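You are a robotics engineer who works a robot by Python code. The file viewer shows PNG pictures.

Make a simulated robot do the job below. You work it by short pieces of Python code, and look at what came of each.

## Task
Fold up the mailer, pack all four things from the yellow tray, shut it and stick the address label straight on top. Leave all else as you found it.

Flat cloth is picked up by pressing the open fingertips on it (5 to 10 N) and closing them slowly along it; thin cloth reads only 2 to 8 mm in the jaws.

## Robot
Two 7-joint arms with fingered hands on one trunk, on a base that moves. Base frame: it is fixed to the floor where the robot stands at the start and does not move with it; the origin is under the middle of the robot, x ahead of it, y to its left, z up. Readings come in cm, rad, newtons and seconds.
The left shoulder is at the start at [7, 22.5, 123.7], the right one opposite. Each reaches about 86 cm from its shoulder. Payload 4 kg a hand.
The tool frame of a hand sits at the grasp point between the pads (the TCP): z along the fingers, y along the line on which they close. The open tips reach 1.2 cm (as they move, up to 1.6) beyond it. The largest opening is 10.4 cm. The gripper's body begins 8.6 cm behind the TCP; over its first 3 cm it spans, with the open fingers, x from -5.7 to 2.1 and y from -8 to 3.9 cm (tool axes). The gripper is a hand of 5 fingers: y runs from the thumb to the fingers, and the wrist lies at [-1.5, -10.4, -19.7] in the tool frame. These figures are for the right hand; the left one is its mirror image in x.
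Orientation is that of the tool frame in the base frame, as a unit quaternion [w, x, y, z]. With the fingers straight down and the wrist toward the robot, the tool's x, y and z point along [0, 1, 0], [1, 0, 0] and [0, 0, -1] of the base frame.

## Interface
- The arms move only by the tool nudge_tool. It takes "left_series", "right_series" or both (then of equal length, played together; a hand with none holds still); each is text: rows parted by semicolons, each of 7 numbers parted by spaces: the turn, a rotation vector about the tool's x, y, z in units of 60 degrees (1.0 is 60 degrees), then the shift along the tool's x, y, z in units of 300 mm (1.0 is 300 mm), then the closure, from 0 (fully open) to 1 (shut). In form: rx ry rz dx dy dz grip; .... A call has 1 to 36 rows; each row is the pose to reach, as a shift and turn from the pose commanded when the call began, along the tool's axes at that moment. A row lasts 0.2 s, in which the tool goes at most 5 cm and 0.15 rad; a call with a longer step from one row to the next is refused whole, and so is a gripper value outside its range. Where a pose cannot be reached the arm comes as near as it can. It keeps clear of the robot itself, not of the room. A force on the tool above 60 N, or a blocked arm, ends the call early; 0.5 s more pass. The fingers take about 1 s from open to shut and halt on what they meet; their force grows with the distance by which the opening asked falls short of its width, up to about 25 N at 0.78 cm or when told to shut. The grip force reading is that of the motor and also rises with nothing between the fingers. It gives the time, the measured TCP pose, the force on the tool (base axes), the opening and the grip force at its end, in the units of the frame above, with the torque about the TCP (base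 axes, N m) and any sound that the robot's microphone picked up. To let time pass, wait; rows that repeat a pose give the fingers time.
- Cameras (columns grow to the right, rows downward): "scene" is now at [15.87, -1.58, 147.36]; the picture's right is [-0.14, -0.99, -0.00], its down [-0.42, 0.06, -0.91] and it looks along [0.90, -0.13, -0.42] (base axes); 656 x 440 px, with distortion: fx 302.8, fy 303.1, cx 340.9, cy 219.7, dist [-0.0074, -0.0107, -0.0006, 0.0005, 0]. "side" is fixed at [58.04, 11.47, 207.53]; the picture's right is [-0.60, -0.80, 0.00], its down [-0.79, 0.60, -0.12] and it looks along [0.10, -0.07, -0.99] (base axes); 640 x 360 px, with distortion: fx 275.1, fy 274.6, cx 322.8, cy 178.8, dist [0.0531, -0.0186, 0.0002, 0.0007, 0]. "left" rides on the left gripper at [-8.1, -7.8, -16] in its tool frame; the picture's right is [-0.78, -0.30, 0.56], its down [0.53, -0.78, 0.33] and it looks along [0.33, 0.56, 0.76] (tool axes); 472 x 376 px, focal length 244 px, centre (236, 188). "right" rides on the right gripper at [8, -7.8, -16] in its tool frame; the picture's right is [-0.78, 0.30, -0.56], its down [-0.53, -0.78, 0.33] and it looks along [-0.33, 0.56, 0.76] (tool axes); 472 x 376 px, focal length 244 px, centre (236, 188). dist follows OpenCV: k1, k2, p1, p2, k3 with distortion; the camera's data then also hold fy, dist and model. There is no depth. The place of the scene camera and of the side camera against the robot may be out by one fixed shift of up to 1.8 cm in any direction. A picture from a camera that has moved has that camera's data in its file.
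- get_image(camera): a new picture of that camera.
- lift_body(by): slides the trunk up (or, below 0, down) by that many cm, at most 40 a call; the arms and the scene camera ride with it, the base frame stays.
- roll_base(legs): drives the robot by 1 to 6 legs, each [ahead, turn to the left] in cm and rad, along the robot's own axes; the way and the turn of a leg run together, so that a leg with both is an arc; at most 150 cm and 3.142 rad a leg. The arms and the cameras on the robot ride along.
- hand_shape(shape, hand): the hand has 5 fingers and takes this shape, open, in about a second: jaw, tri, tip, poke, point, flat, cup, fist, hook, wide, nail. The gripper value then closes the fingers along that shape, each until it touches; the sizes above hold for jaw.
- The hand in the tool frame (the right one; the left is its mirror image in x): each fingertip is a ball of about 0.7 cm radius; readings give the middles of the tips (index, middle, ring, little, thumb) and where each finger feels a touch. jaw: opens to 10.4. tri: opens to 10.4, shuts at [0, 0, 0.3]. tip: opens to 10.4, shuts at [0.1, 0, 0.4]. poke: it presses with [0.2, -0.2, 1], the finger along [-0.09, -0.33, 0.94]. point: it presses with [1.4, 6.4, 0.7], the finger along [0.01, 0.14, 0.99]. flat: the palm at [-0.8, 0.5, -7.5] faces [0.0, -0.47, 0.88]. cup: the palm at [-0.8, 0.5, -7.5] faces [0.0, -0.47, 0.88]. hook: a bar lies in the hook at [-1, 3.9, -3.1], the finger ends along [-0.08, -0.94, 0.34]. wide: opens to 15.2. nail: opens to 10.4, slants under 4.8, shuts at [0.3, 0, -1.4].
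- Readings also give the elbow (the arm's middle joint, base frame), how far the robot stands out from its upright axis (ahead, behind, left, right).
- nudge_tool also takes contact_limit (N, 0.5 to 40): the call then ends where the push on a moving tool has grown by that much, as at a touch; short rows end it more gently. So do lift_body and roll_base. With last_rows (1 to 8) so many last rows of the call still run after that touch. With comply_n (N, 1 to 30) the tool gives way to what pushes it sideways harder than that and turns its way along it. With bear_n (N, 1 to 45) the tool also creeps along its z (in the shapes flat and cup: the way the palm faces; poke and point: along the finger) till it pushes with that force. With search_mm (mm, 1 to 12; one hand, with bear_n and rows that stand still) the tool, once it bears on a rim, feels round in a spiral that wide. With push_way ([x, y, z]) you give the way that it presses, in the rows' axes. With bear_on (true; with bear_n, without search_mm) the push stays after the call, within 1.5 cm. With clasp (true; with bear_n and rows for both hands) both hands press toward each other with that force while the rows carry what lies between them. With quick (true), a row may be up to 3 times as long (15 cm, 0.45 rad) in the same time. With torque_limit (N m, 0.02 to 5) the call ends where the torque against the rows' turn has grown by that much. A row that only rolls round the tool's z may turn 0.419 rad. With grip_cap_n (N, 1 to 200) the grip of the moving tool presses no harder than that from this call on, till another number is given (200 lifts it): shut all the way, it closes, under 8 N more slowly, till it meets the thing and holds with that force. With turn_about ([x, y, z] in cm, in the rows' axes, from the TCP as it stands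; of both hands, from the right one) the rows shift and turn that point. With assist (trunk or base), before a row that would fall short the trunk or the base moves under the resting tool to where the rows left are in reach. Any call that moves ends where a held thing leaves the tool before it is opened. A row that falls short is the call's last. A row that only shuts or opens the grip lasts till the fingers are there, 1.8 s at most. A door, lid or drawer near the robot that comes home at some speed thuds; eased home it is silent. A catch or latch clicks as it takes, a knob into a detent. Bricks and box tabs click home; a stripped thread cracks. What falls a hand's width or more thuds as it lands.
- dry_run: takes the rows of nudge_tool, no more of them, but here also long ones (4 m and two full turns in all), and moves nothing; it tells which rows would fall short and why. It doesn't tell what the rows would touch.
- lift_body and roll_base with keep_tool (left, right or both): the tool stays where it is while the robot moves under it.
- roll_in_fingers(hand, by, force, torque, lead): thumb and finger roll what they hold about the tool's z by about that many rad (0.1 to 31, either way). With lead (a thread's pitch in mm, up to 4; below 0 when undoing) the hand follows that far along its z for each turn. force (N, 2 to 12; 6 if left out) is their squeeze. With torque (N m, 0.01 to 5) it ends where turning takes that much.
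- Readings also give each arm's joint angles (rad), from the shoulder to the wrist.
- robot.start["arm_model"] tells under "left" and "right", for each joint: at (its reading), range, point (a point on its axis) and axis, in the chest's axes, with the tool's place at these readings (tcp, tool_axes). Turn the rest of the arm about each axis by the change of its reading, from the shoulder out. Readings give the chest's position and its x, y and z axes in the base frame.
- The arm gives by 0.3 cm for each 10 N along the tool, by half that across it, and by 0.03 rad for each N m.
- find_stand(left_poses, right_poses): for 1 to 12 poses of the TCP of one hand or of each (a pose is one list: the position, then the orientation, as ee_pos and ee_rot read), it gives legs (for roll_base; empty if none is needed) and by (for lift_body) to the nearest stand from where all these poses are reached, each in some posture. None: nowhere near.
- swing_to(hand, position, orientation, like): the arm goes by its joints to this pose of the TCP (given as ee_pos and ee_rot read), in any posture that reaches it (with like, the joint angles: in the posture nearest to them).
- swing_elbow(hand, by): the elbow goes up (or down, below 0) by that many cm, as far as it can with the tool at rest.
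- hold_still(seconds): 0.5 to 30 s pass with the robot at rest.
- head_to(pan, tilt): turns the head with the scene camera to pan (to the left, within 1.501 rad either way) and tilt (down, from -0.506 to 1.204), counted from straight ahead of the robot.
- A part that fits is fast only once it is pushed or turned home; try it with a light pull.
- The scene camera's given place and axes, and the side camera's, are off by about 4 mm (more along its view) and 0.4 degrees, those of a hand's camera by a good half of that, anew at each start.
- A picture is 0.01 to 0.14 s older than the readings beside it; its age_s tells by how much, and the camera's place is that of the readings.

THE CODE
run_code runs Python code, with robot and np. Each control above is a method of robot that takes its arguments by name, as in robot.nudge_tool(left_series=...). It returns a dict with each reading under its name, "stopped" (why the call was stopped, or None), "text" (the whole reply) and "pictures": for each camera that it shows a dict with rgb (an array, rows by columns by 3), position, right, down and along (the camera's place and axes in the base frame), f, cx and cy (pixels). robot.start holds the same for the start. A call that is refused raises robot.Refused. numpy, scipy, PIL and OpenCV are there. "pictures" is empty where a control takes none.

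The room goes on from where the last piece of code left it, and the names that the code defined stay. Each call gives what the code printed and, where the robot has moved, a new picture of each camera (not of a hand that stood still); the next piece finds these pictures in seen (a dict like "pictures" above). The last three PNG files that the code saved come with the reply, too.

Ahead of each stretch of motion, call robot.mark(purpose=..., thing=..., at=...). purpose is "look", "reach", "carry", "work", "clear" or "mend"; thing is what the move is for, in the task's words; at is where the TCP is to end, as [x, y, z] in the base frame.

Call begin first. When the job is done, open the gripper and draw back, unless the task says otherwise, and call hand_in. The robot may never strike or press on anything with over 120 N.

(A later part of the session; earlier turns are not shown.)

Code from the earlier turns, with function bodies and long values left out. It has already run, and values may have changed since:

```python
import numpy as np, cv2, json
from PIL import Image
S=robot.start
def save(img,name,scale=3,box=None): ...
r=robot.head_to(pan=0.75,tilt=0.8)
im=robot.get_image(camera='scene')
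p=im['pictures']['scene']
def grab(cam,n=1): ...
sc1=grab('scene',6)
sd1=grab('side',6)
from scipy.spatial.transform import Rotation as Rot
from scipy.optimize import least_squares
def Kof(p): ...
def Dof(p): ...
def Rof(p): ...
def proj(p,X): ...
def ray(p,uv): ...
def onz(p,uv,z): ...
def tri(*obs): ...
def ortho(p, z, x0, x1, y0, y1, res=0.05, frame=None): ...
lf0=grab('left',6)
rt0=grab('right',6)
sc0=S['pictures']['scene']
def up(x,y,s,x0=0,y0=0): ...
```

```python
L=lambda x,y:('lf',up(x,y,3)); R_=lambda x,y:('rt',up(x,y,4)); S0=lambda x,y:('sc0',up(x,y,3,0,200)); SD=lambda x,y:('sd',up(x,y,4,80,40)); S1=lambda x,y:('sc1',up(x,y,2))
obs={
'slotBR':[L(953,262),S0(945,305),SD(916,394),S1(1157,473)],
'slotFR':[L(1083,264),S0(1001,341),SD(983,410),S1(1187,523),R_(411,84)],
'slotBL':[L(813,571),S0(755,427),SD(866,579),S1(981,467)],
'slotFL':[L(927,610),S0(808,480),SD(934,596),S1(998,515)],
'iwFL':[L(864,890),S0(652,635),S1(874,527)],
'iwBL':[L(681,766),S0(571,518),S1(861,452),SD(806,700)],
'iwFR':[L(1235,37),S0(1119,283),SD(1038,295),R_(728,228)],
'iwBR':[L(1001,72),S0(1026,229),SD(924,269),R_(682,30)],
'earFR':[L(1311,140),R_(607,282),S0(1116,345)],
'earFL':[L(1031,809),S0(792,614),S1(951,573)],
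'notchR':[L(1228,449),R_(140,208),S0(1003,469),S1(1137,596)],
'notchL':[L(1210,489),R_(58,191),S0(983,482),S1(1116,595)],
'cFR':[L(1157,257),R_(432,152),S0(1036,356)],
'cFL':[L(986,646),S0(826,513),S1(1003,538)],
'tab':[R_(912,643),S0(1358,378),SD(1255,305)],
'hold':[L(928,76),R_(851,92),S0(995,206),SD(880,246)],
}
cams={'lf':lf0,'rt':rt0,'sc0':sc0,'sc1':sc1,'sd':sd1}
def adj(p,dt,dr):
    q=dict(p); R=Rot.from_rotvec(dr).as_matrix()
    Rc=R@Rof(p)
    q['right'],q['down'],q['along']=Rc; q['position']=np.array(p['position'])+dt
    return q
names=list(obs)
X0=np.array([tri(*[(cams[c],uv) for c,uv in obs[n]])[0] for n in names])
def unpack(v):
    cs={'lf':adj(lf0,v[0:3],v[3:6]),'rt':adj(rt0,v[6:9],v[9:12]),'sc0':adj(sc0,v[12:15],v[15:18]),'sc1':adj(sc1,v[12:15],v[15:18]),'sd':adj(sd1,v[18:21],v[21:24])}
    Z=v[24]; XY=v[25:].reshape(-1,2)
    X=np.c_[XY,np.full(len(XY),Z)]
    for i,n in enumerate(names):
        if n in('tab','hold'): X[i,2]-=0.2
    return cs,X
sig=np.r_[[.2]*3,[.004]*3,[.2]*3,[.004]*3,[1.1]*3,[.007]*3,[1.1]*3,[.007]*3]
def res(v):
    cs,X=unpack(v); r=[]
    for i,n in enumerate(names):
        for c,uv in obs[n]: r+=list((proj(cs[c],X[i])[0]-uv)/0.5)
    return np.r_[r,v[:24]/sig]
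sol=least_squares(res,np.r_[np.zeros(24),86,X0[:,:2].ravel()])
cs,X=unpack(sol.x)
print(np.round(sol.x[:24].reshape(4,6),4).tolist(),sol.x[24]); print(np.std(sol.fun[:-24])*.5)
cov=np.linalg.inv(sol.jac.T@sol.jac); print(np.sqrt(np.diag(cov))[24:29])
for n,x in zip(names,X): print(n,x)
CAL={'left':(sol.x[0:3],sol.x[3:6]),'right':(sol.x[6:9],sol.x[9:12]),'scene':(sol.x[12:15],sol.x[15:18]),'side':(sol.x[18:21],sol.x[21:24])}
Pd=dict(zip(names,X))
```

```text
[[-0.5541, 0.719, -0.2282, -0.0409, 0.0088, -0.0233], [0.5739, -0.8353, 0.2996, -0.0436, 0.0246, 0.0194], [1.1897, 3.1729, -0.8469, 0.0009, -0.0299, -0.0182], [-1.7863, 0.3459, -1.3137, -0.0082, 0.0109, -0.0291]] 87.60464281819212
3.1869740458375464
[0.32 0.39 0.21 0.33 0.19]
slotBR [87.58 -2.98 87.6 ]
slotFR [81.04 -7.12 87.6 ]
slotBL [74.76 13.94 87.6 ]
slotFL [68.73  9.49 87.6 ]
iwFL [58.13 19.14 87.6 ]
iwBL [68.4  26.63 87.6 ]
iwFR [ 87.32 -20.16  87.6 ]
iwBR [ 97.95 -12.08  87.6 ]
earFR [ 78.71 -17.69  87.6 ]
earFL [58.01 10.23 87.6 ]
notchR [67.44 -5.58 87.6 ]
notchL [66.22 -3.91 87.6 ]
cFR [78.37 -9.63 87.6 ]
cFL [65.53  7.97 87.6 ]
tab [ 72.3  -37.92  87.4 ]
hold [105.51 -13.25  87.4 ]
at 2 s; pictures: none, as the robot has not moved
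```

```python
for i,n in enumerate(names):
    print(n,[(c,np.round(proj(cs[c],X[i])[0]-uv,1).tolist()) for c,uv in obs[n]])
o=[ortho(p,86,50,120,-40,40,0.1) for p in (lf0,rt0,sc0,sd1)]
Image.fromarray(np.vstack([np.hstack(o[:2]),np.hstack(o[2:])])).save('a.png')
print({k:v for k,v in lf0.items() if k!='rgb'});print({k:v for k,v in rt0.items() if k!='rgb'});print({k:v for k,v in sc1.items() if k!='rgb'})
```

```text
slotBR [('lf', [-0.2, -0.2]), ('sc0', [-0.1, -0.6]), ('sd', [-0.1, 0.3]), ('sc1', [-0.1, 0.8])]
slotFR [('lf', [-1.7, 1.6]), ('sc0', [-1.4, 1.1]), ('sd', [-0.3, 1.8]), ('sc1', [-2.2, 1.4]), ('rt', [3.9, 2.6])]
slotBL [('lf', [0.2, -0.2]), ('sc0', [-0.0, 0.8]), ('sd', [0.2, 0.2]), ('sc1', [0.2, -1.0])]
slotFL [('lf', [0.2, -0.3]), ('sc0', [-0.1, 0.7]), ('sd', [-0.2, 0.3]), ('sc1', [0.3, -0.5])]
iwFL [('lf', [-0.5, 0.6]), ('sc0', [0.0, 0.7]), ('sc1', [1.8, -0.8])]
iwBL [('lf', [0.9, 1.6]), ('sc0', [0.3, 0.4]), ('sc1', [1.5, -4.2]), ('sd', [0.9, -0.1])]
iwFR [('lf', [-2.0, 2.1]), ('sc0', [-1.1, 0.4]), ('sd', [-0.1, 2.0]), ('rt', [3.4, 4.2])]
iwBR [('lf', [-2.9, 5.0]), ('sc0', [-2.6, 0.7]), ('sd', [-0.5, 1.7]), ('rt', [5.8, 6.0])]
earFR [('lf', [-1.1, 0.6]), ('rt', [0.9, 2.1]), ('sc0', [-0.4, 0.7])]
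earFL [('lf', [-0.0, 0.0]), ('sc0', [-0.3, 0.8]), ('sc1', [1.0, -0.7])]
notchR [('lf', [0.7, -0.4]), ('rt', [-0.4, -2.2]), ('sc0', [0.1, -0.7]), ('sc1', [0.3, 1.6])]
notchL [('lf', [1.0, 0.0]), ('rt', [0.2, -3.3]), ('sc0', [0.5, 0.4]), ('sc1', [0.6, 1.4])]
cFR [('lf', [-1.1, 1.5]), ('rt', [2.4, 2.4]), ('sc0', [-2.4, 1.8])]
cFL [('lf', [-0.1, -0.8]), ('sc0', [0.4, 0.6]), ('sc1', [-1.0, 0.4])]
tab [('rt', [-0.6, 3.0]), ('sc0', [-1.3, -2.8]), ('sd', [-2.0, 0.5])]
hold [('lf', [7.8, -12.4]), ('rt', [-17.8, -15.4]), ('sc0', [7.4, -4.1]), ('sd', [2.1, -6.5])]
{'position': array([ 52.07,   3.94, 123.61]), 'right': array([-0.3 , -0.78, -0.56]), 'down': array([-0.78,  0.53, -0.33]), 'along': array([ 0.55,  0.34, -0.76]), 'f': 243.7, 'cx': 236.0, 'cy': 188.0, 'age_s': 0.045}
{'position': array([ 41.87, -27.55, 121.68]), 'right': array([ 0.3 , -0.78,  0.56]), 'down': array([-0.78, -0.53, -0.33]), 'along': array([ 0.55, -0.33, -0.76]), 'f': 243.7, 'cx': 236.0, 'cy': 188.0, 'age_s': 0.042}
{'position': array([ 11.9 ,   6.39, 143.6 ]), 'right': array([ 0.68, -0.73, -0.  ]), 'down': array([-0.53, -0.49, -0.7 ]), 'along': array([ 0.51,  0.47, -0.72]), 'f': 302.8, 'cx': 340.9, 'cy': 219.7, 'fy': 303.1, 'dist': array([-0.01, -0.01, -0.  ,  0.  ,  0.  ]), 'model': 'radial', 'age_s': 0.028}
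at 2 s; pictures: a.png
```

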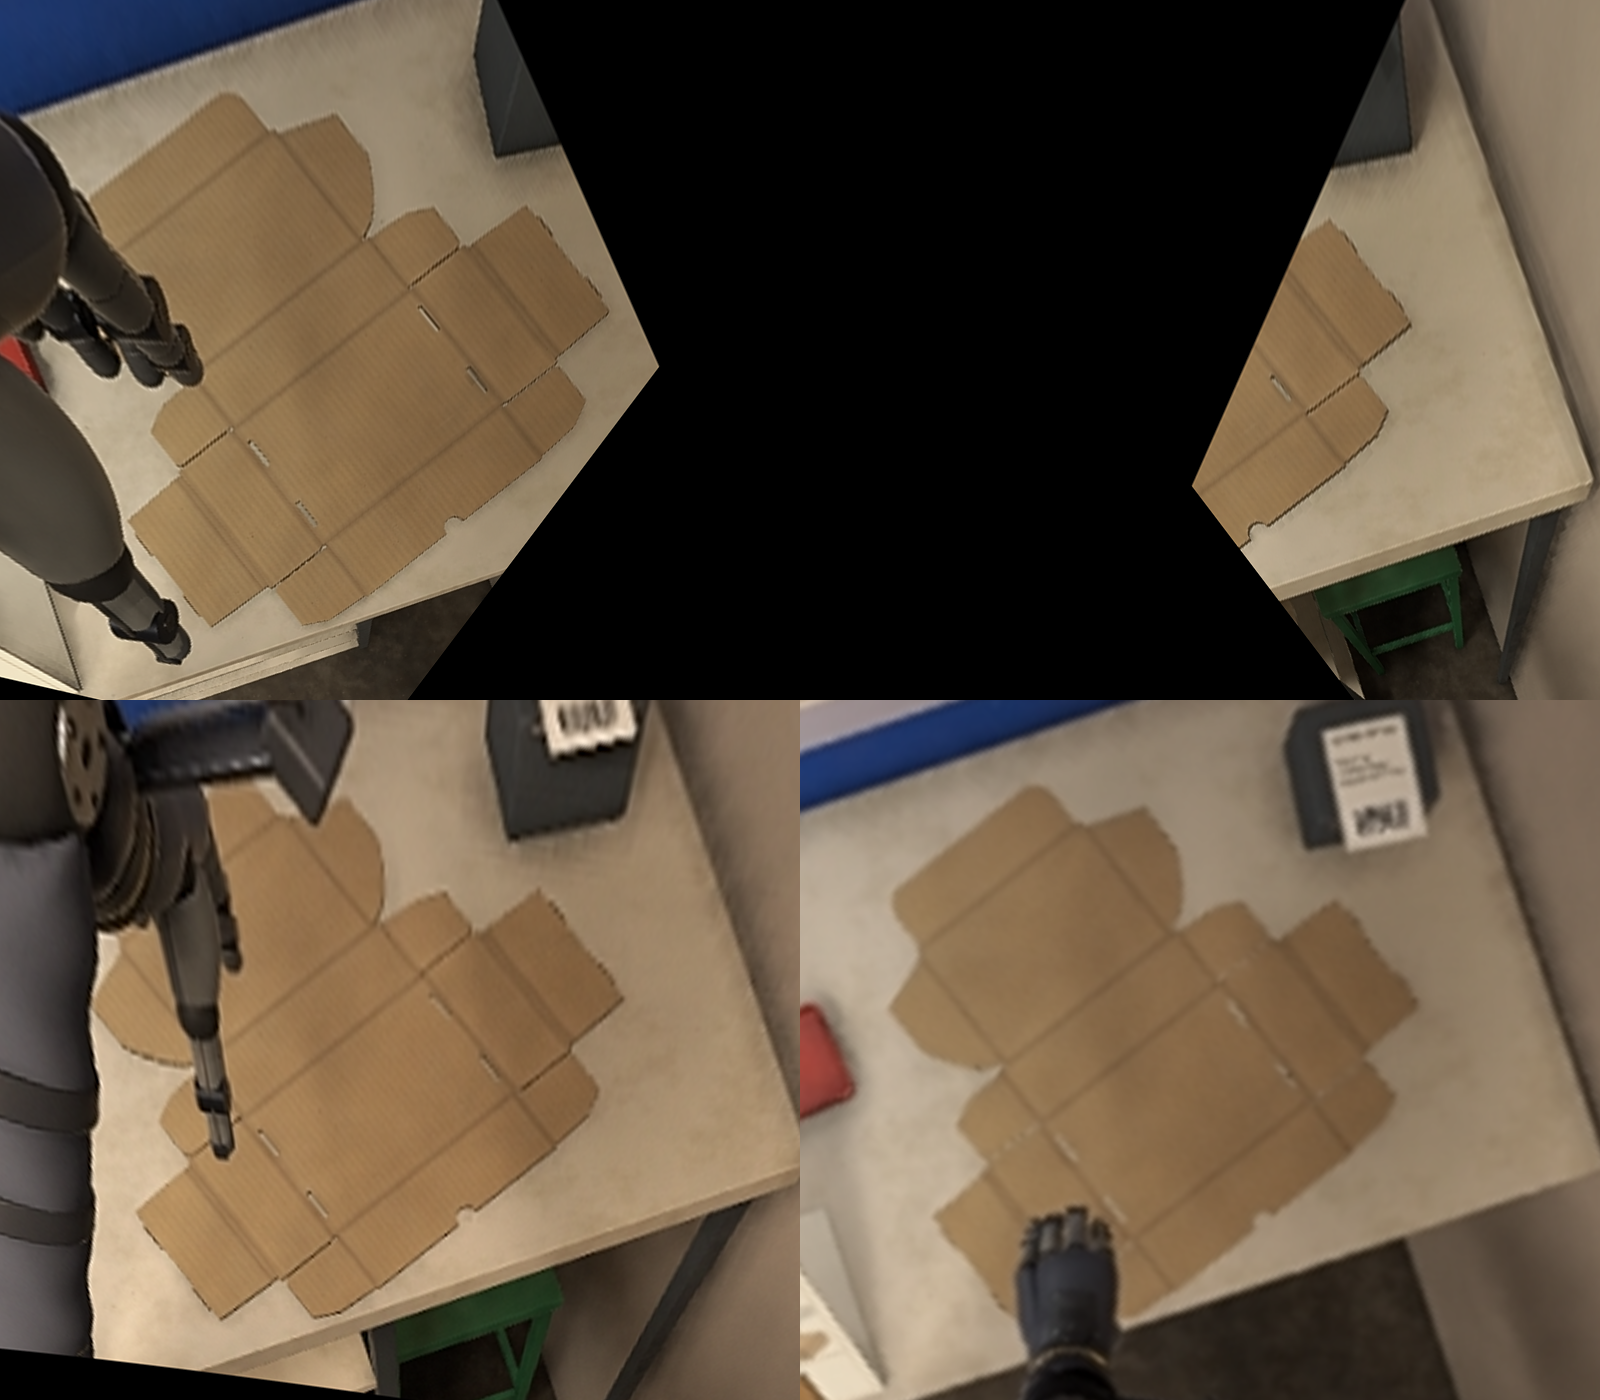

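```python
obs['hold']=[L(928,76),S0(995,206),SD(880,246)]
obs['iwBL']=obs['iwBL'][:2]+obs['iwBL'][3:]
sol=least_squares(res,np.r_[np.zeros(24),86,X0[:,:2].ravel()],loss='soft_l1')
cs,X=unpack(sol.x)
print(np.round(sol.x[:24].reshape(4,6),4).tolist(),sol.x[24]); print(np.std(sol.fun[:-24])*.5)
cov=np.linalg.inv(sol.jac.T@sol.jac); print(np.sqrt(np.diag(cov))[24:29])
for i,n in enumerate(names):
    print(n,X[i],[(c,np.round(proj(cs[c],X[i])[0]-uv,1).tolist()) for c,uv in obs[n]])
CAL={'left':(sol.x[0:3],sol.x[3:6]),'right':(sol.x[6:9],sol.x[9:12]),'scene':(sol.x[12:15],sol.x[15:18]),'side':(sol.x[18:21],sol.x[21:24])}
Pd=dict(zip(names,X)); ZT=sol.x[24]
c0=(Pd['slotBR']+Pd['slotFR']+Pd['slotBL']+Pd['slotFL'])/4
vv=(Pd['slotBL']+Pd['slotFL']-Pd['slotBR']-Pd['slotFR']); ang=np.arctan2(vv[1],vv[0])-np.pi/2
print(c0,np.degrees(ang))
def mkframe(c,a):
    Rz=Rot.from_rotvec([0,0,a]).as_matrix()
    return lambda pts: np.atleast_2d(pts)@Rz.T+np.array([c[0],c[1],0])
fr=mkframe(c0,ang)
def grid(img,x1,y1,res,step=5):
    img=img.copy()
    H,W=img.shape[:2]
    for x in np.arange(np.floor(x1/step)*step,x1-H*res,-step):
        r=int(round((x1-x)/res)); cv2.line(img,(0,r),(W,r),(0,120,255),1); cv2.putText(img,f'{x:g}',(2,r-2),0,0.5,(255,0,0),1)
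    for y in np.arange(np.floor(y1/step)*step,y1-W*res,-step):
        c=int(round((y1-y)/res)); cv2.line(img,(c,0),(c,H),(0,120,255),1); cv2.putText(img,f'{y:g}',(c+2,14),0,0.5,(255,0,0),1)
    return img
Image.fromarray(grid(ortho(cs['lf'],ZT,-18,40,-30,30,0.04,fr),40,30,0.04)).save('a.png')
Image.fromarray(grid(ortho(cs['sd'],ZT,-18,40,-30,30,0.04,fr),40,30,0.04)).save('b.png')
Image.fromarray(grid(ortho(cs['sd'],ZT,-40,140,-90,130,0.15),140,130,0.15,10)).save('c.png')
```

```text
[[0.0229, 0.0026, -0.1186, 0.002, -0.0, -0.0006], [-0.0045, -0.0389, 0.1176, -0.003, -0.005, -0.0003], [-0.2029, 0.753, 0.0689, 0.0106, 0.004, 0.0002], [-0.375, 0.5015, -0.0493, 0.0022, 0.0025, -0.0004]] 85.41634452443888
0.44046612441260286
[0.4  0.46 0.24 0.4  0.23]
slotBR [88.46 -2.82 85.42] [('lf', [0.1, -0.1]), ('sc0', [-0.1, -0.4]), ('sd', [-0.1, -0.1]), ('sc1', [-0.3, 0.4])]
slotFR [82.29 -7.76 85.42] [('lf', [-0.4, -0.3]), ('sc0', [-0.3, 0.2]), ('sd', [0.0, 0.1]), ('sc1', [-0.3, 0.9]), ('rt', [0.2, 0.2])]
slotBL [74.79 14.28 85.42] [('lf', [0.2, -0.1]), ('sc0', [0.1, 0.4]), ('sd', [0.1, 0.0]), ('sc1', [-0.1, -1.4])]
slotFL [68.75  9.41 85.42] [('lf', [0.3, -0.1]), ('sc0', [-0.0, 0.2]), ('sd', [-0.1, -0.0]), ('sc1', [-0.1, -1.0])]
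iwFL [57.36 19.12 85.42] [('lf', [-0.0, 0.2]), ('sc0', [0.0, 0.2]), ('sc1', [1.1, -1.0])]
iwBL [67.99 27.44 85.42] [('lf', [-0.1, 0.5]), ('sc0', [0.1, -1.1]), ('sd', [0.1, 0.0])]
iwFR [ 89.13 -21.04  85.42] [('lf', [0.1, 0.0]), ('sc0', [-0.1, 0.0]), ('sd', [0.3, 0.1]), ('rt', [0.2, -0.6])]
iwBR [ 99.83 -12.68  85.42] [('lf', [0.2, 0.2]), ('sc0', [-0.2, 0.0]), ('sd', [0.2, -0.7]), ('rt', [0.0, -0.1])]
earFR [ 80.19 -18.71  85.42] [('lf', [0.1, 0.1]), ('rt', [0.1, -0.5]), ('sc0', [0.2, 0.2])]
earFL [57.59  9.79 85.42] [('lf', [0.2, -0.1]), ('sc0', [-0.3, 0.4]), ('sc1', [0.3, -0.9])]
notchR [68.14 -6.35 85.42] [('lf', [-0.3, -0.1]), ('rt', [-0.4, 0.2]), ('sc0', [0.0, -1.4]), ('sc1', [0.3, 0.7])]
notchL [66.82 -4.63 85.42] [('lf', [-0.2, 0.2]), ('rt', [-0.1, -0.1]), ('sc0', [0.3, -0.5]), ('sc1', [0.4, 0.4])]
cFR [ 79.67 -10.4   85.42] [('lf', [-0.2, -0.0]), ('rt', [0.3, 0.5]), ('sc0', [-1.5, 0.9])]
cFL [65.46  7.73 85.42] [('lf', [-0.0, -0.4]), ('sc0', [0.3, 0.2]), ('sc1', [-1.6, 0.0])]
tab [ 73.29 -39.85  85.22] [('rt', [-0.1, -0.0]), ('sc0', [0.3, -0.3]), ('sd', [-0.1, 0.2])]
hold [105.13  -9.75  85.22] [('lf', [0.3, -0.1]), ('sc0', [-0.1, 0.0]), ('sd', [-0.7, 0.1])]
[78.57  3.28 85.42] 38.44718744997818
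at 2 s; pictures: a.png, b.png, c.png
```

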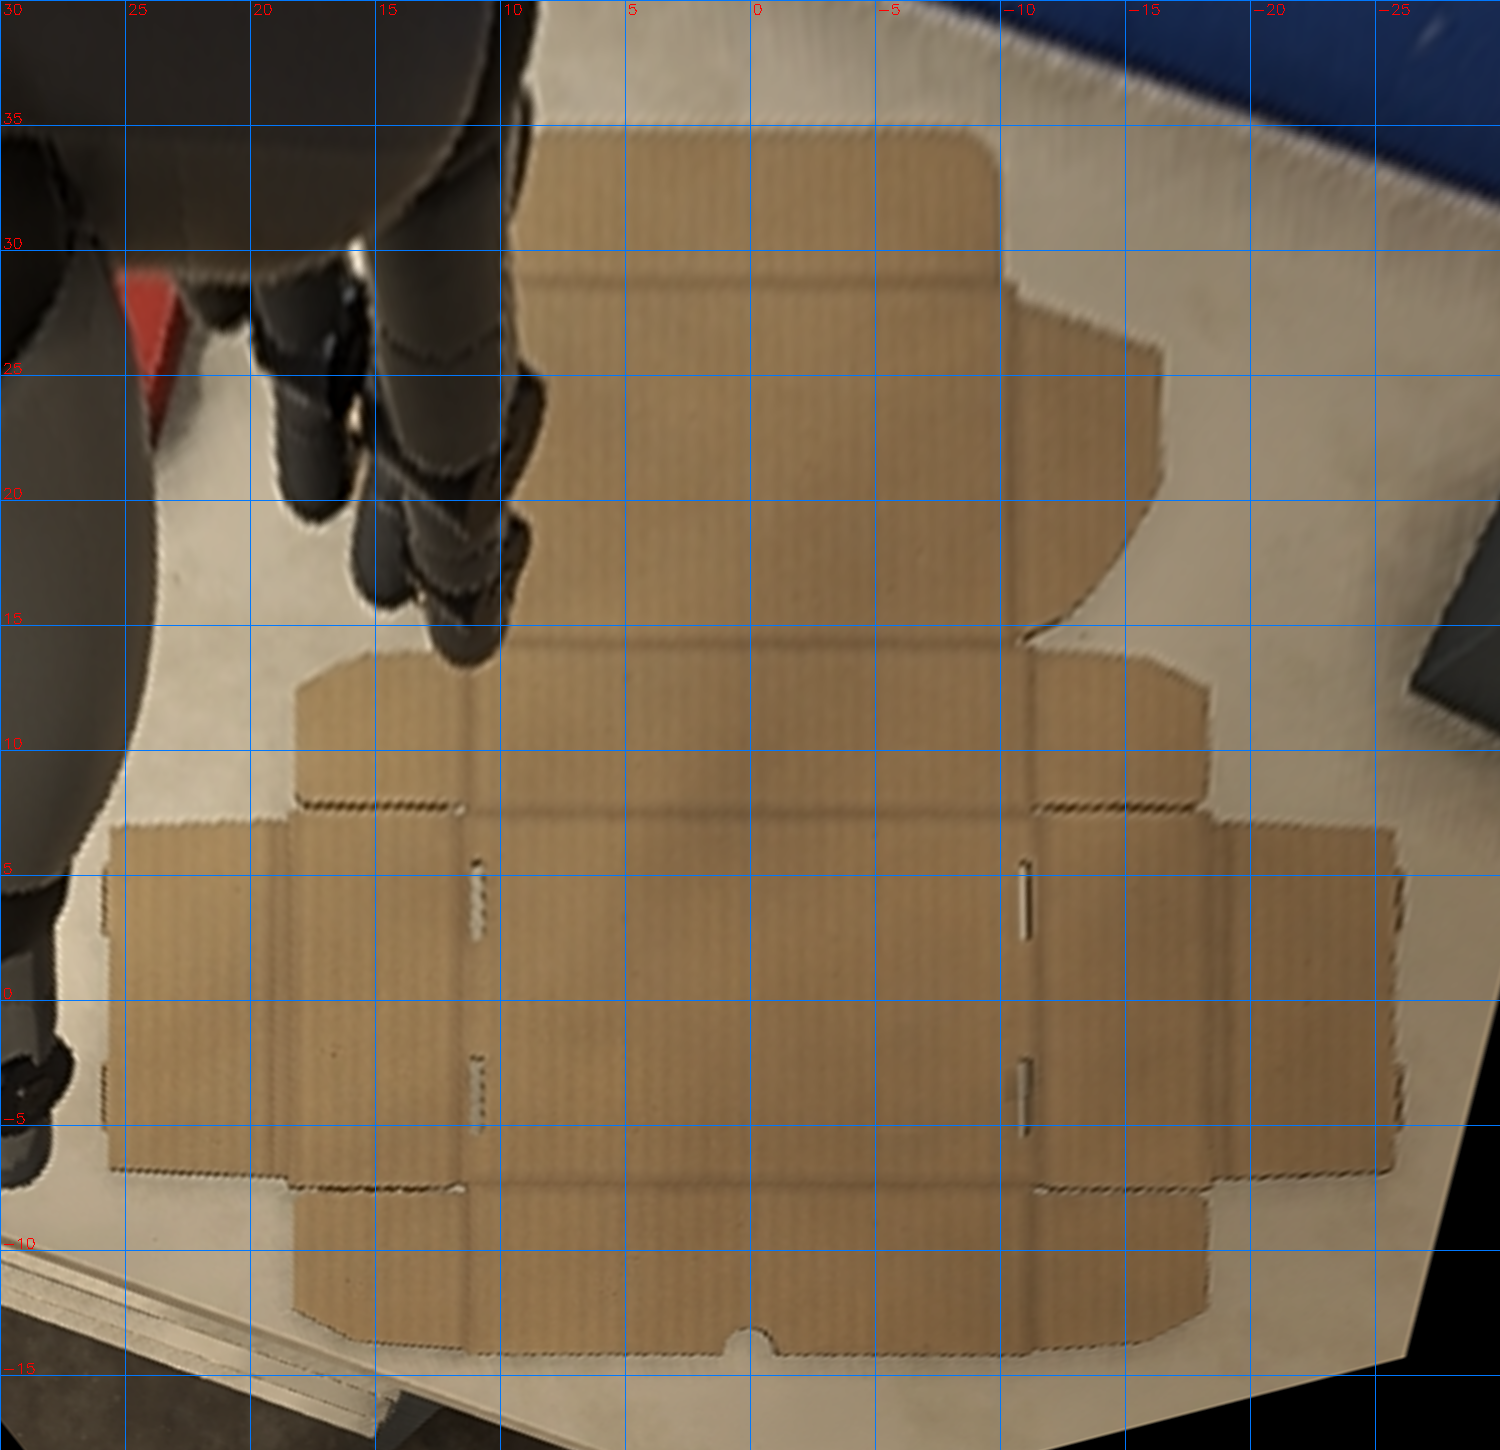

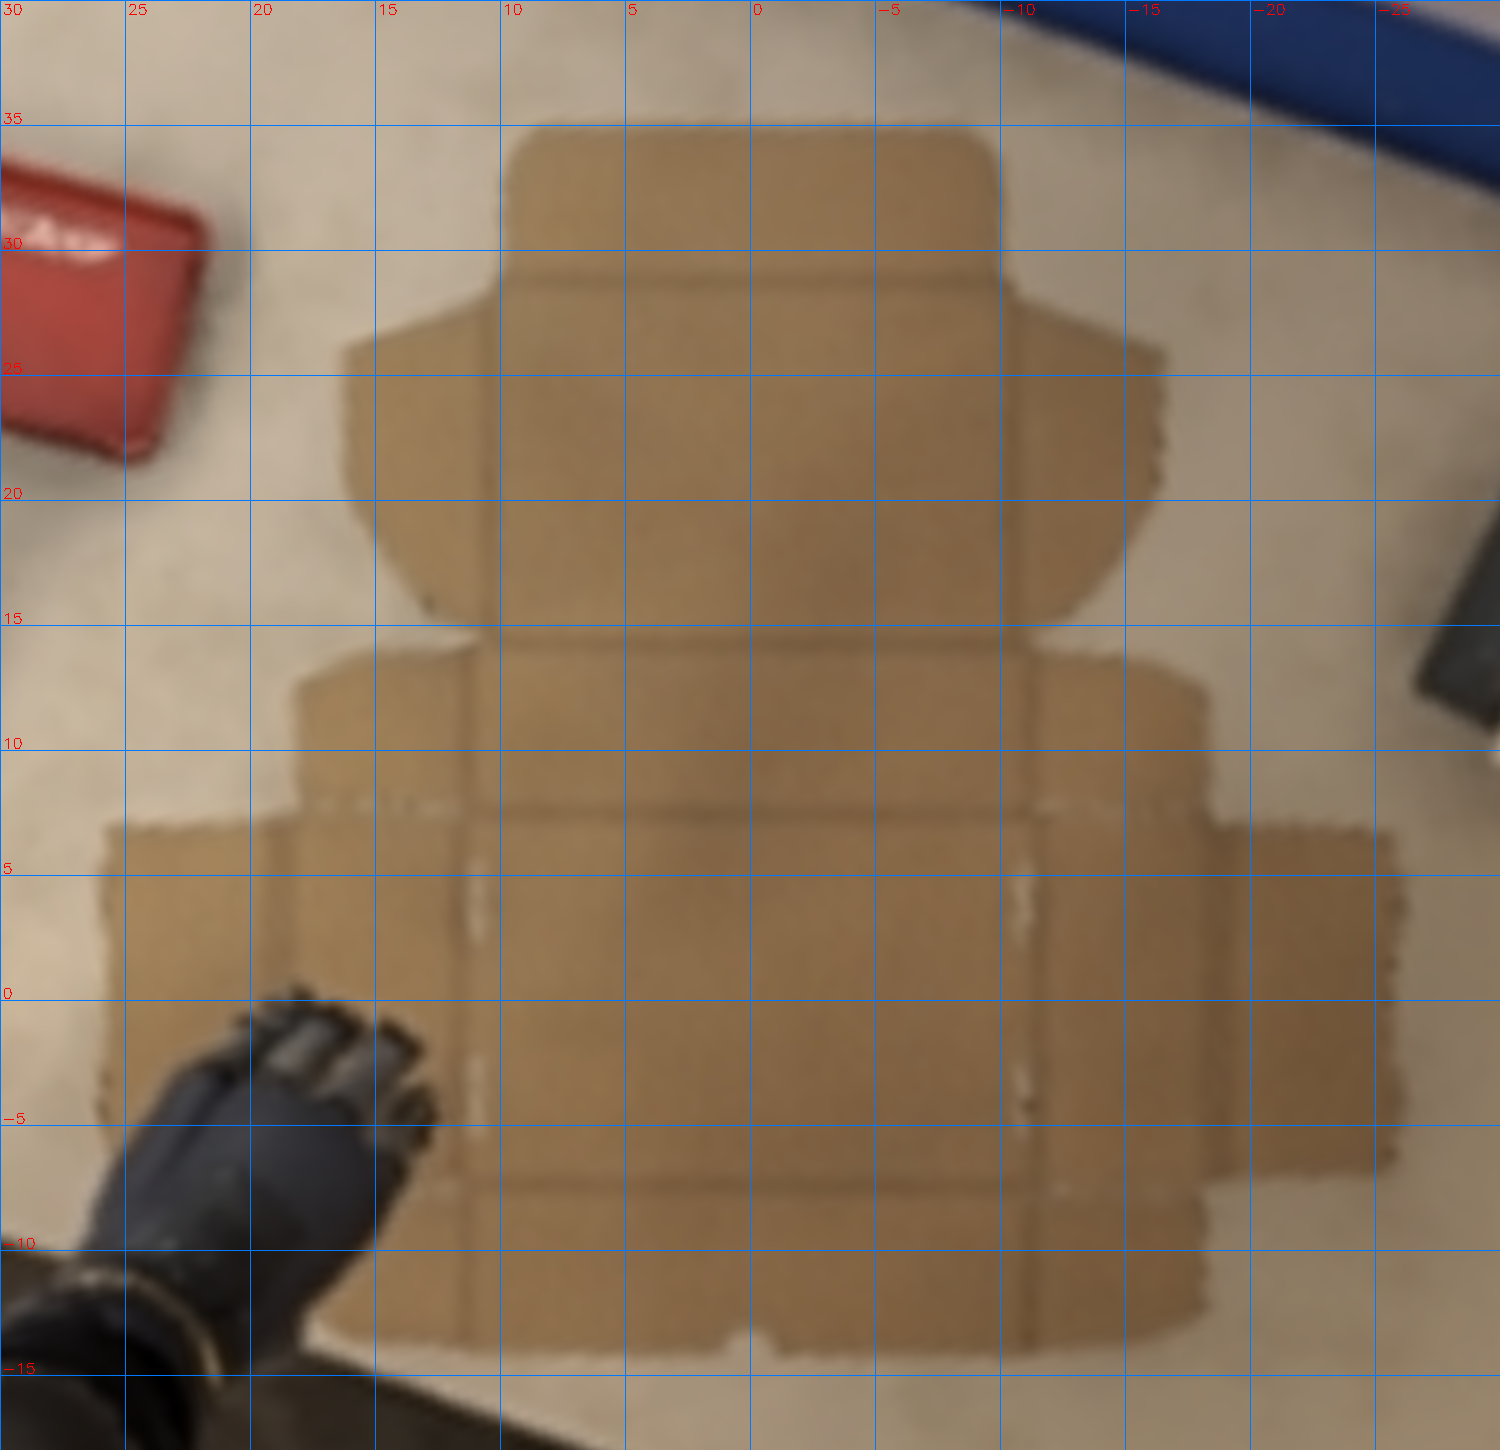

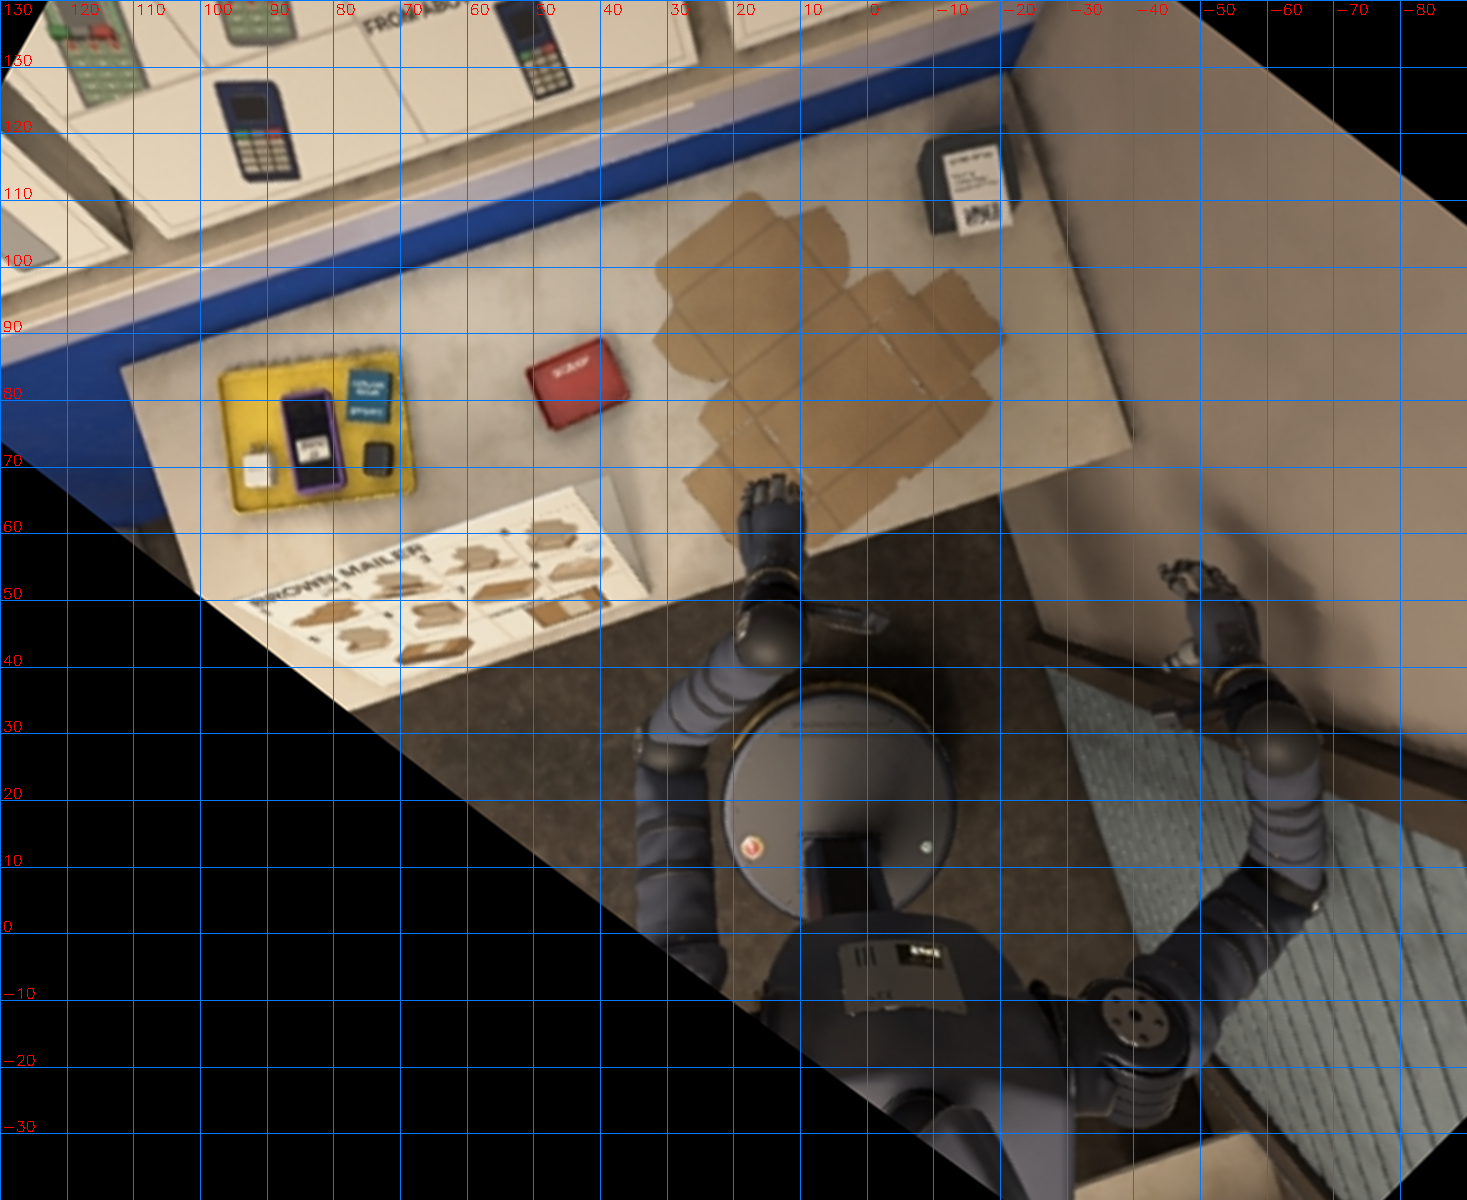

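```python
sd=cs['sd']; s0=cs['sc0']; s1=cs['sc1']
tc=onz(sd,[up(1255,305,4,80,40),up(835,35,4,80,40),up(45,1073,4,80,40),up(606,1279,4,80,40)],85.25); print(tc)
d=tc[3]-tc[0]; aT=np.arctan2(d[1],d[0])-np.pi/2; print('table ang',np.degrees(aT))
RT=Rot.from_rotvec([0,0,aT]).as_matrix()
toT=lambda p: np.array(p)@RT
frT=lambda p: np.array(p)@RT.T
print('table corners T',toT(tc)); print('blank T',toT(c0))
for nm,o in {'boardTR':[(sd,up(688,803,4,80,40)),(s1,up(819,240,2)),(s0,up(298,279,3,0,200))],
 'boardTL':[(sd,up(372,1253,4,80,40)),(s1,up(494,175,2))],
 'shelfR':[(sd,(301,0)),(s0,(383,86))],
 'sheetcorner':[(sd,up(530,208,4,80,40)),(s0,(222,85))],
 'sheetcorner2':[(sd,up(494,255,4,80,40)),(s0,(207,85))],
 'holdTFL':[(sd,up(885,243,4,80,40)),(s0,up(992,173,3,0,200))],
 'labFL':[(sd,up(910,227,4,80,40)),(s0,up(1016,166,3,0,200))],
 'labFR':[(sd,up(956,179,4,80,40)),(s0,up(1081,155,3,0,200))],
 'labBL':[(sd,up(830,157,4,80,40)),(s0,up(987,118,3,0,200))],
 'labBR':[(sd,up(877,109,4,80,40)),(s0,up(1044,108,3,0,200))],
 }.items():
    X_,e=tri(*o); print(nm,X_,toT(X_),e)
print('board base',toT(onz(sd,[up(860,855,4,80,40),up(718,759,4,80,40)],85.3)), toT(onz(s1,[up(470,401,2)],85.3)))
print('wall base floor',toT(onz(sd,[up(1157,463,4,80,40),(408,186)],0)))
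print('red',toT(onz(sd,[up(611,614,4,80,40),up(680,657,4,80,40),up(618,757,4,80,40),up(541,712,4,80,40)],89)))
print('tray',toT(onz(sd,[up(378,803,4,80,40),up(507,947,4,80,40),up(301,1138,4,80,40),up(175,992,4,80,40)],87)))
save(sd1['rgb'],'a.png',2.4)
save(sc0['rgb'],'b.png',2.2)
save(sd1['rgb'],'c.png',12,(115,230,215,330))
```

```text
[[ 73.32 -39.95  85.25]
 [128.69 -21.13  85.25]
 [ 84.65 111.91  85.25]
 [ 33.15  77.72  85.25]]
table ang 18.845381322288535
table corners T [[ 56.48 -61.49  85.25]
 [114.97 -61.57  85.25]
 [116.27  78.57  85.25]
 [ 56.48  62.85  85.25]]
blank T [ 75.42 -22.28  85.42]
boardTR [ 64.87  37.15 111.79] [ 73.39  14.21 111.79] [array([-0. , -0.1]), array([ 0.6, -0.1]), array([-1. ,  0.6])]
boardTL [ 51.4   77.23 111.37] [ 73.59  56.49 111.37] [array([ 0. , -0.1]), array([-0.1, -0.1])]
shelfR [102.58 -19.95 143.7 ] [ 90.63 -52.02 143.7 ] [array([15.9, -9.4]), array([-16.5,   4. ])]
sheetcorner [ 95.77  15.88 145.4 ] [ 95.76 -15.91 145.4 ] [array([-0.3,  0.3]), array([ 0.5, -0. ])]
sheetcorner2 [ 94.65  19.06 145.45] [ 95.74 -12.54 145.45] [array([-0.,  0.]), array([ 0., -0.])]
holdTFL [102.42  -9.38  91.64] [ 93.9  -41.96  91.64] [array([-0.2,  0.2]), array([ 0.4, -0.1])]
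labFL [101.77 -12.22  92.77] [ 92.37 -44.44  92.77] [array([-0.6,  0.5]), array([ 0.9, -0.2])]
labFR [103.16 -19.71  92.66] [ 91.26 -51.98  92.66] [array([-0.2,  0.2]), array([ 0.3, -0.1])]
labBL [113.45 -10.09  92.61] [104.1  -46.2   92.61] [array([-0.5,  0.4]), array([ 0.7, -0.2])]
labBR [114.68 -17.42  92.79] [102.9  -53.53  92.79] [array([-0.5,  0.4]), array([ 0.7, -0.2])]
board base [[58.9  14.33 85.3 ]
 [77.56 14.59 85.3 ]] [[58.39 56.57 85.3 ]]
wall base floor [[ 53.82 -62.56   0.  ]
 [ 16.72 -59.15   0.  ]]
red [[95.44  7.83 89.  ]
 [86.62  7.46 89.  ]
 [85.83 19.59 89.  ]
 [95.35 20.3  89.  ]]
tray [[104.4   37.86  87.  ]
 [ 84.2   42.1   87.  ]
 [ 90.1   68.18  87.  ]
 [109.67  64.15  87.  ]]
at 2 s; pictures: a.png, b.png, c.png
```

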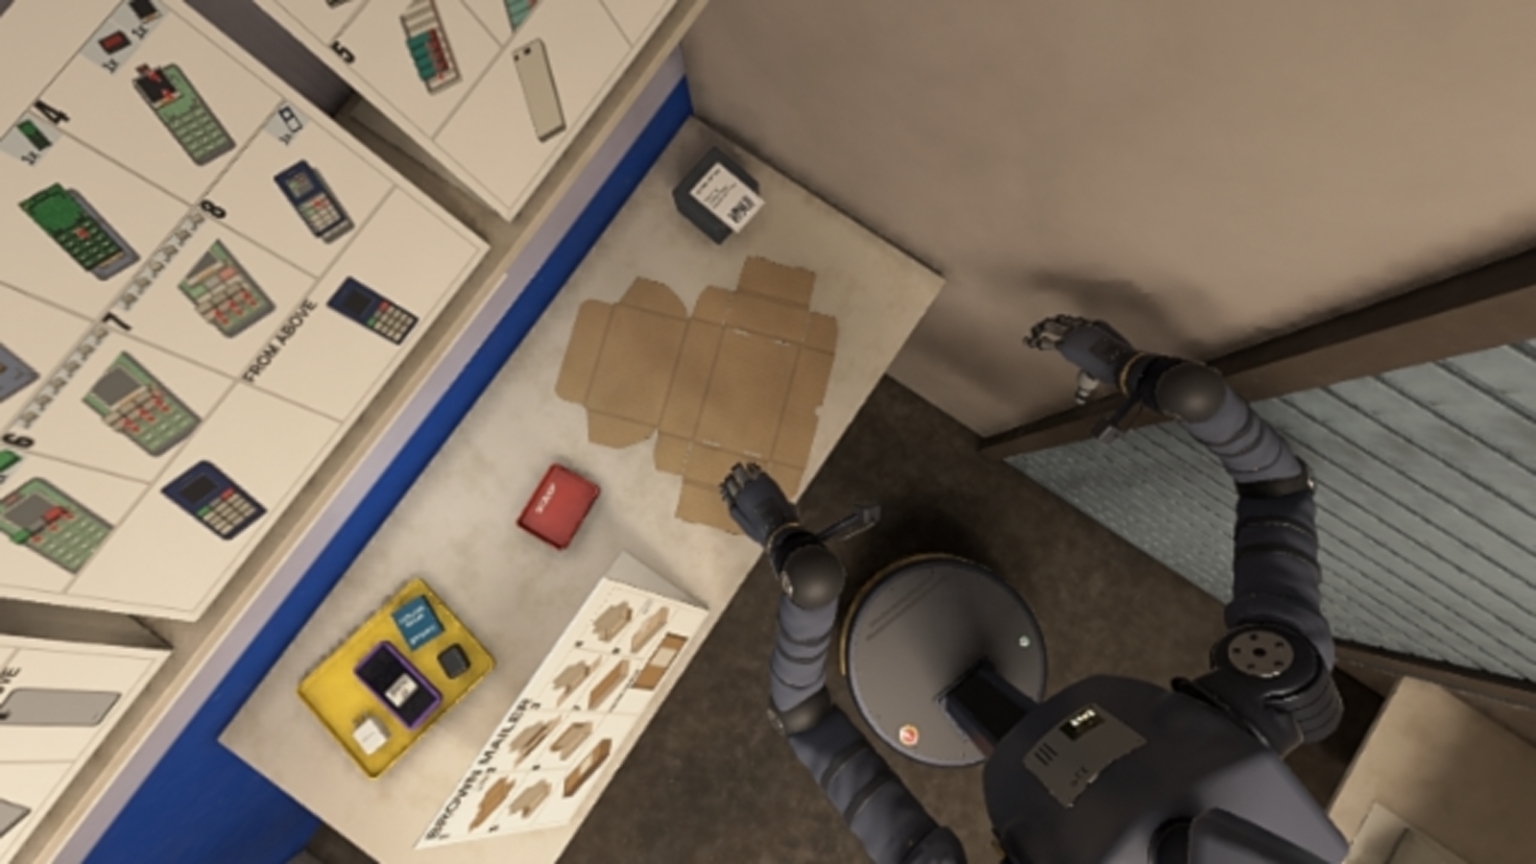

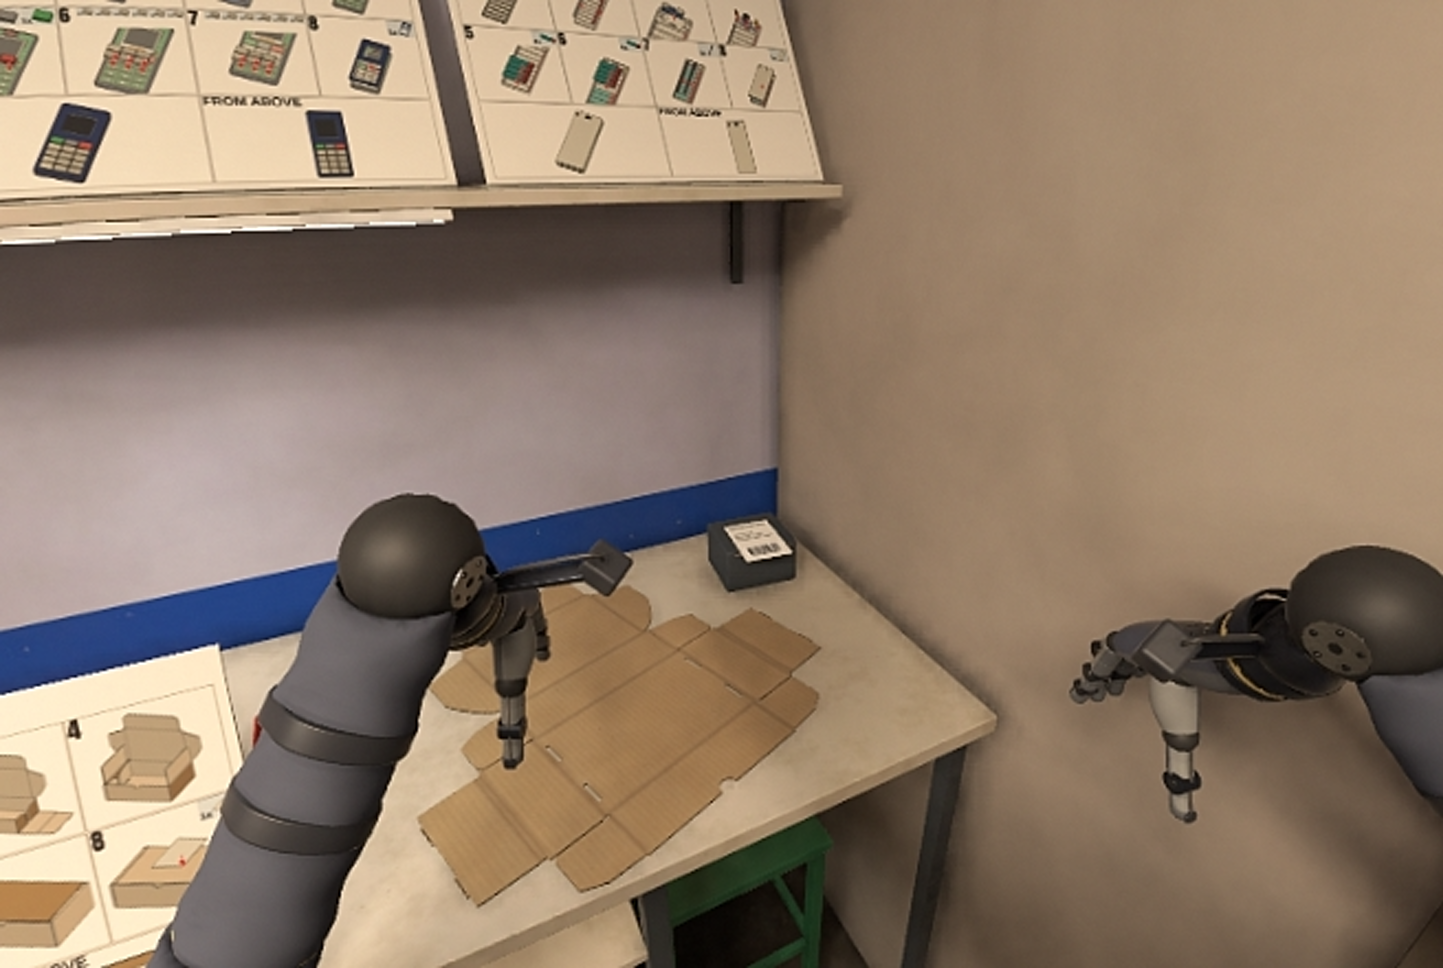

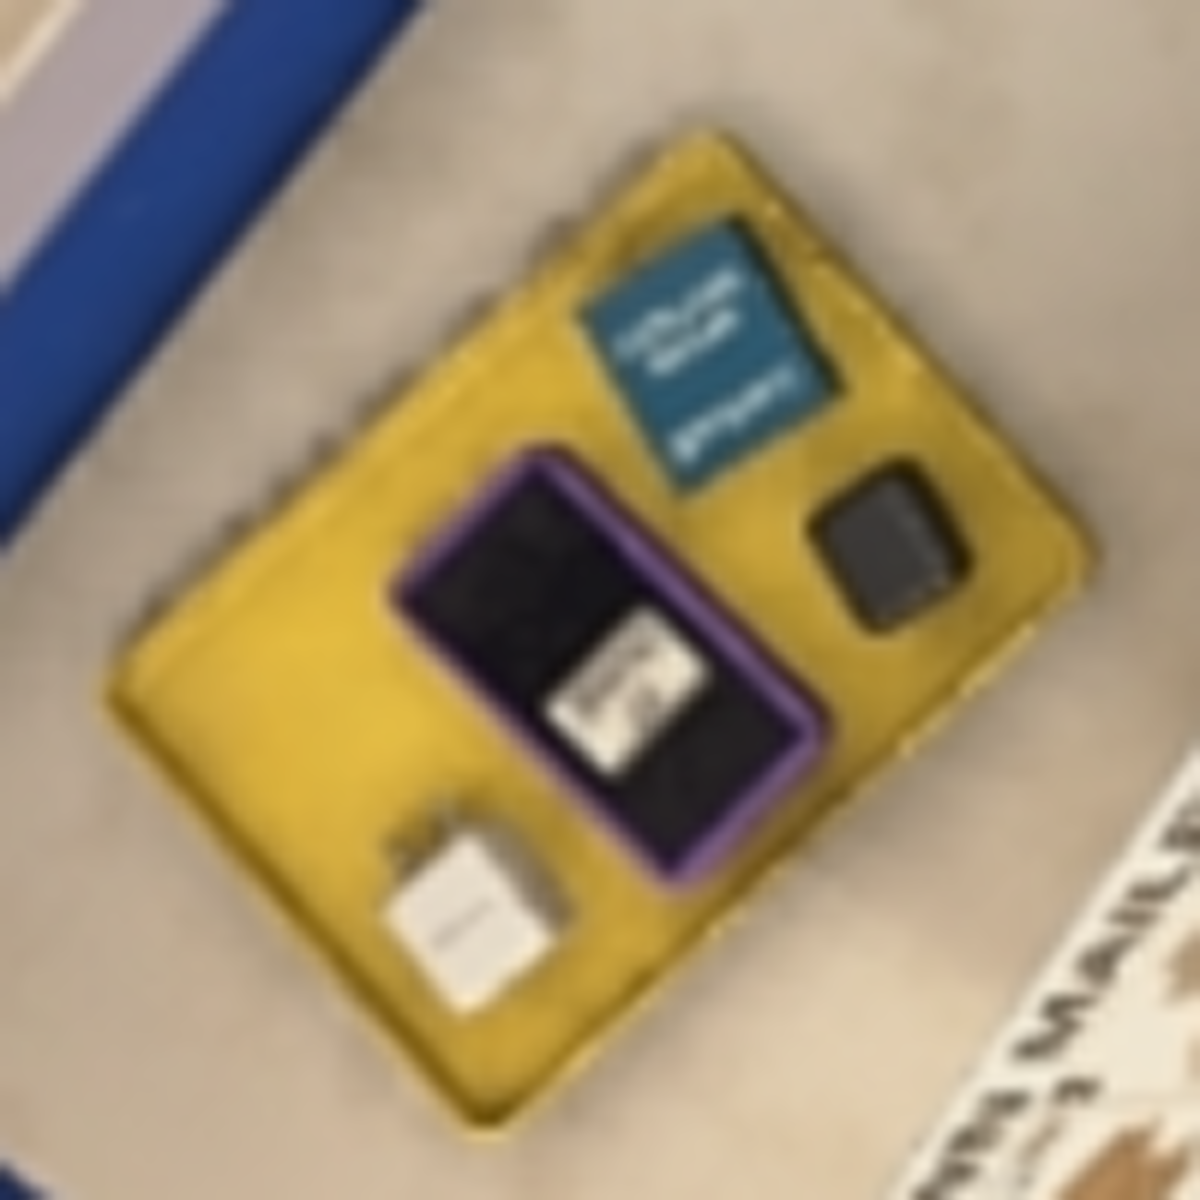

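```python
save(lf0['rgb'],'a.png',10,(160,135,300,345))
save(rt0['rgb'],'b.png',7,(175,130,345,345))
save(sc0['rgb'],'c.png',8,(475,240,656,390))
AM=S['arm_model']
def fk(side,q,full=False):
    m=AM[side]; R=np.eye(3); t=np.zeros(3); pts=[];axs=[]
    for i in range(7):
        p=np.array(m['point'][i]); a=np.array(m['axis'][i]); a=a/np.linalg.norm(a)
        pw=R@p+t; aw=R@a; pts.append(pw); axs.append(aw)
        th=q[i]-m['at'][i]; K=np.array([[0,-aw[2],aw[1]],[aw[2],0,-aw[0]],[-aw[1],aw[0],0]])
        Ri=np.eye(3)+np.sin(th)*K+(1-np.cos(th))*K@K
        R=Ri@R; t=Ri@(t-pw)+pw
    P=R@np.array(m['tcp'])+t; Rt=R@np.array(m['tool_axes']).T
    return (P,Rt,np.array(pts),np.array(axs)) if full else (P,Rt)
for s in('left','right'):
    P_,R0,pts,axs=fk(s,np.zeros(7),True); print(s,P_);print(R0);print(np.c_[pts,axs])
print(robot.dry_run(left_series="0 0 0 0 0.1 0 0")['text'])
print([m for m in dir(robot) if not m.startswith('_')])
```

```text
left [  3.46  21.   -86.04]
[[-0.   0.8 -0.6]
 [ 1.  -0.  -0. ]
 [-0.  -0.6 -0.8]]
[[  6.98  15.51   0.01   0.    -1.     0.  ]
 [  6.98  22.51   0.01   1.     0.     0.  ]
 [  6.98  22.51  -9.89  -0.     0.     1.  ]
 [  8.98  22.51 -32.99   0.    -1.     0.  ]
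 [  6.98  22.51 -42.91  -0.     0.     1.  ]
 [  6.99  22.51 -64.     0.    -1.     0.  ]
 [  6.99  22.51 -69.5   -0.     0.     1.  ]]
right [  3.46 -20.99 -86.02]
[[-0.   0.8 -0.6]
 [ 1.  -0.  -0. ]
 [-0.  -0.6 -0.8]]
[[  6.98 -15.49   0.01   0.    -1.     0.  ]
 [  6.98 -22.49   0.01  -1.    -0.    -0.  ]
 [  6.98 -22.49  -9.89   0.    -0.    -1.  ]
 [  8.99 -22.49 -32.99   0.    -1.     0.  ]
 [  6.99 -22.49 -42.91   0.    -0.    -1.  ]
 [  6.99 -22.49 -63.99  -0.    -1.     0.  ]
 [  6.99 -22.49 -69.48   0.    -0.    -1.  ]]
every row is in reach
left fingertips at the last pose, as now bent (base frame): [[68.7, 11.4, 107.3], [68.8, 13.1, 107.2], [68.9, 14.8, 107.6], [68.6, 16.3, 109.5], [57.0, 12.0, 107.4]]
['Refused', 'start']
at 2 s; pictures: scene, side, b.png, c.png
```

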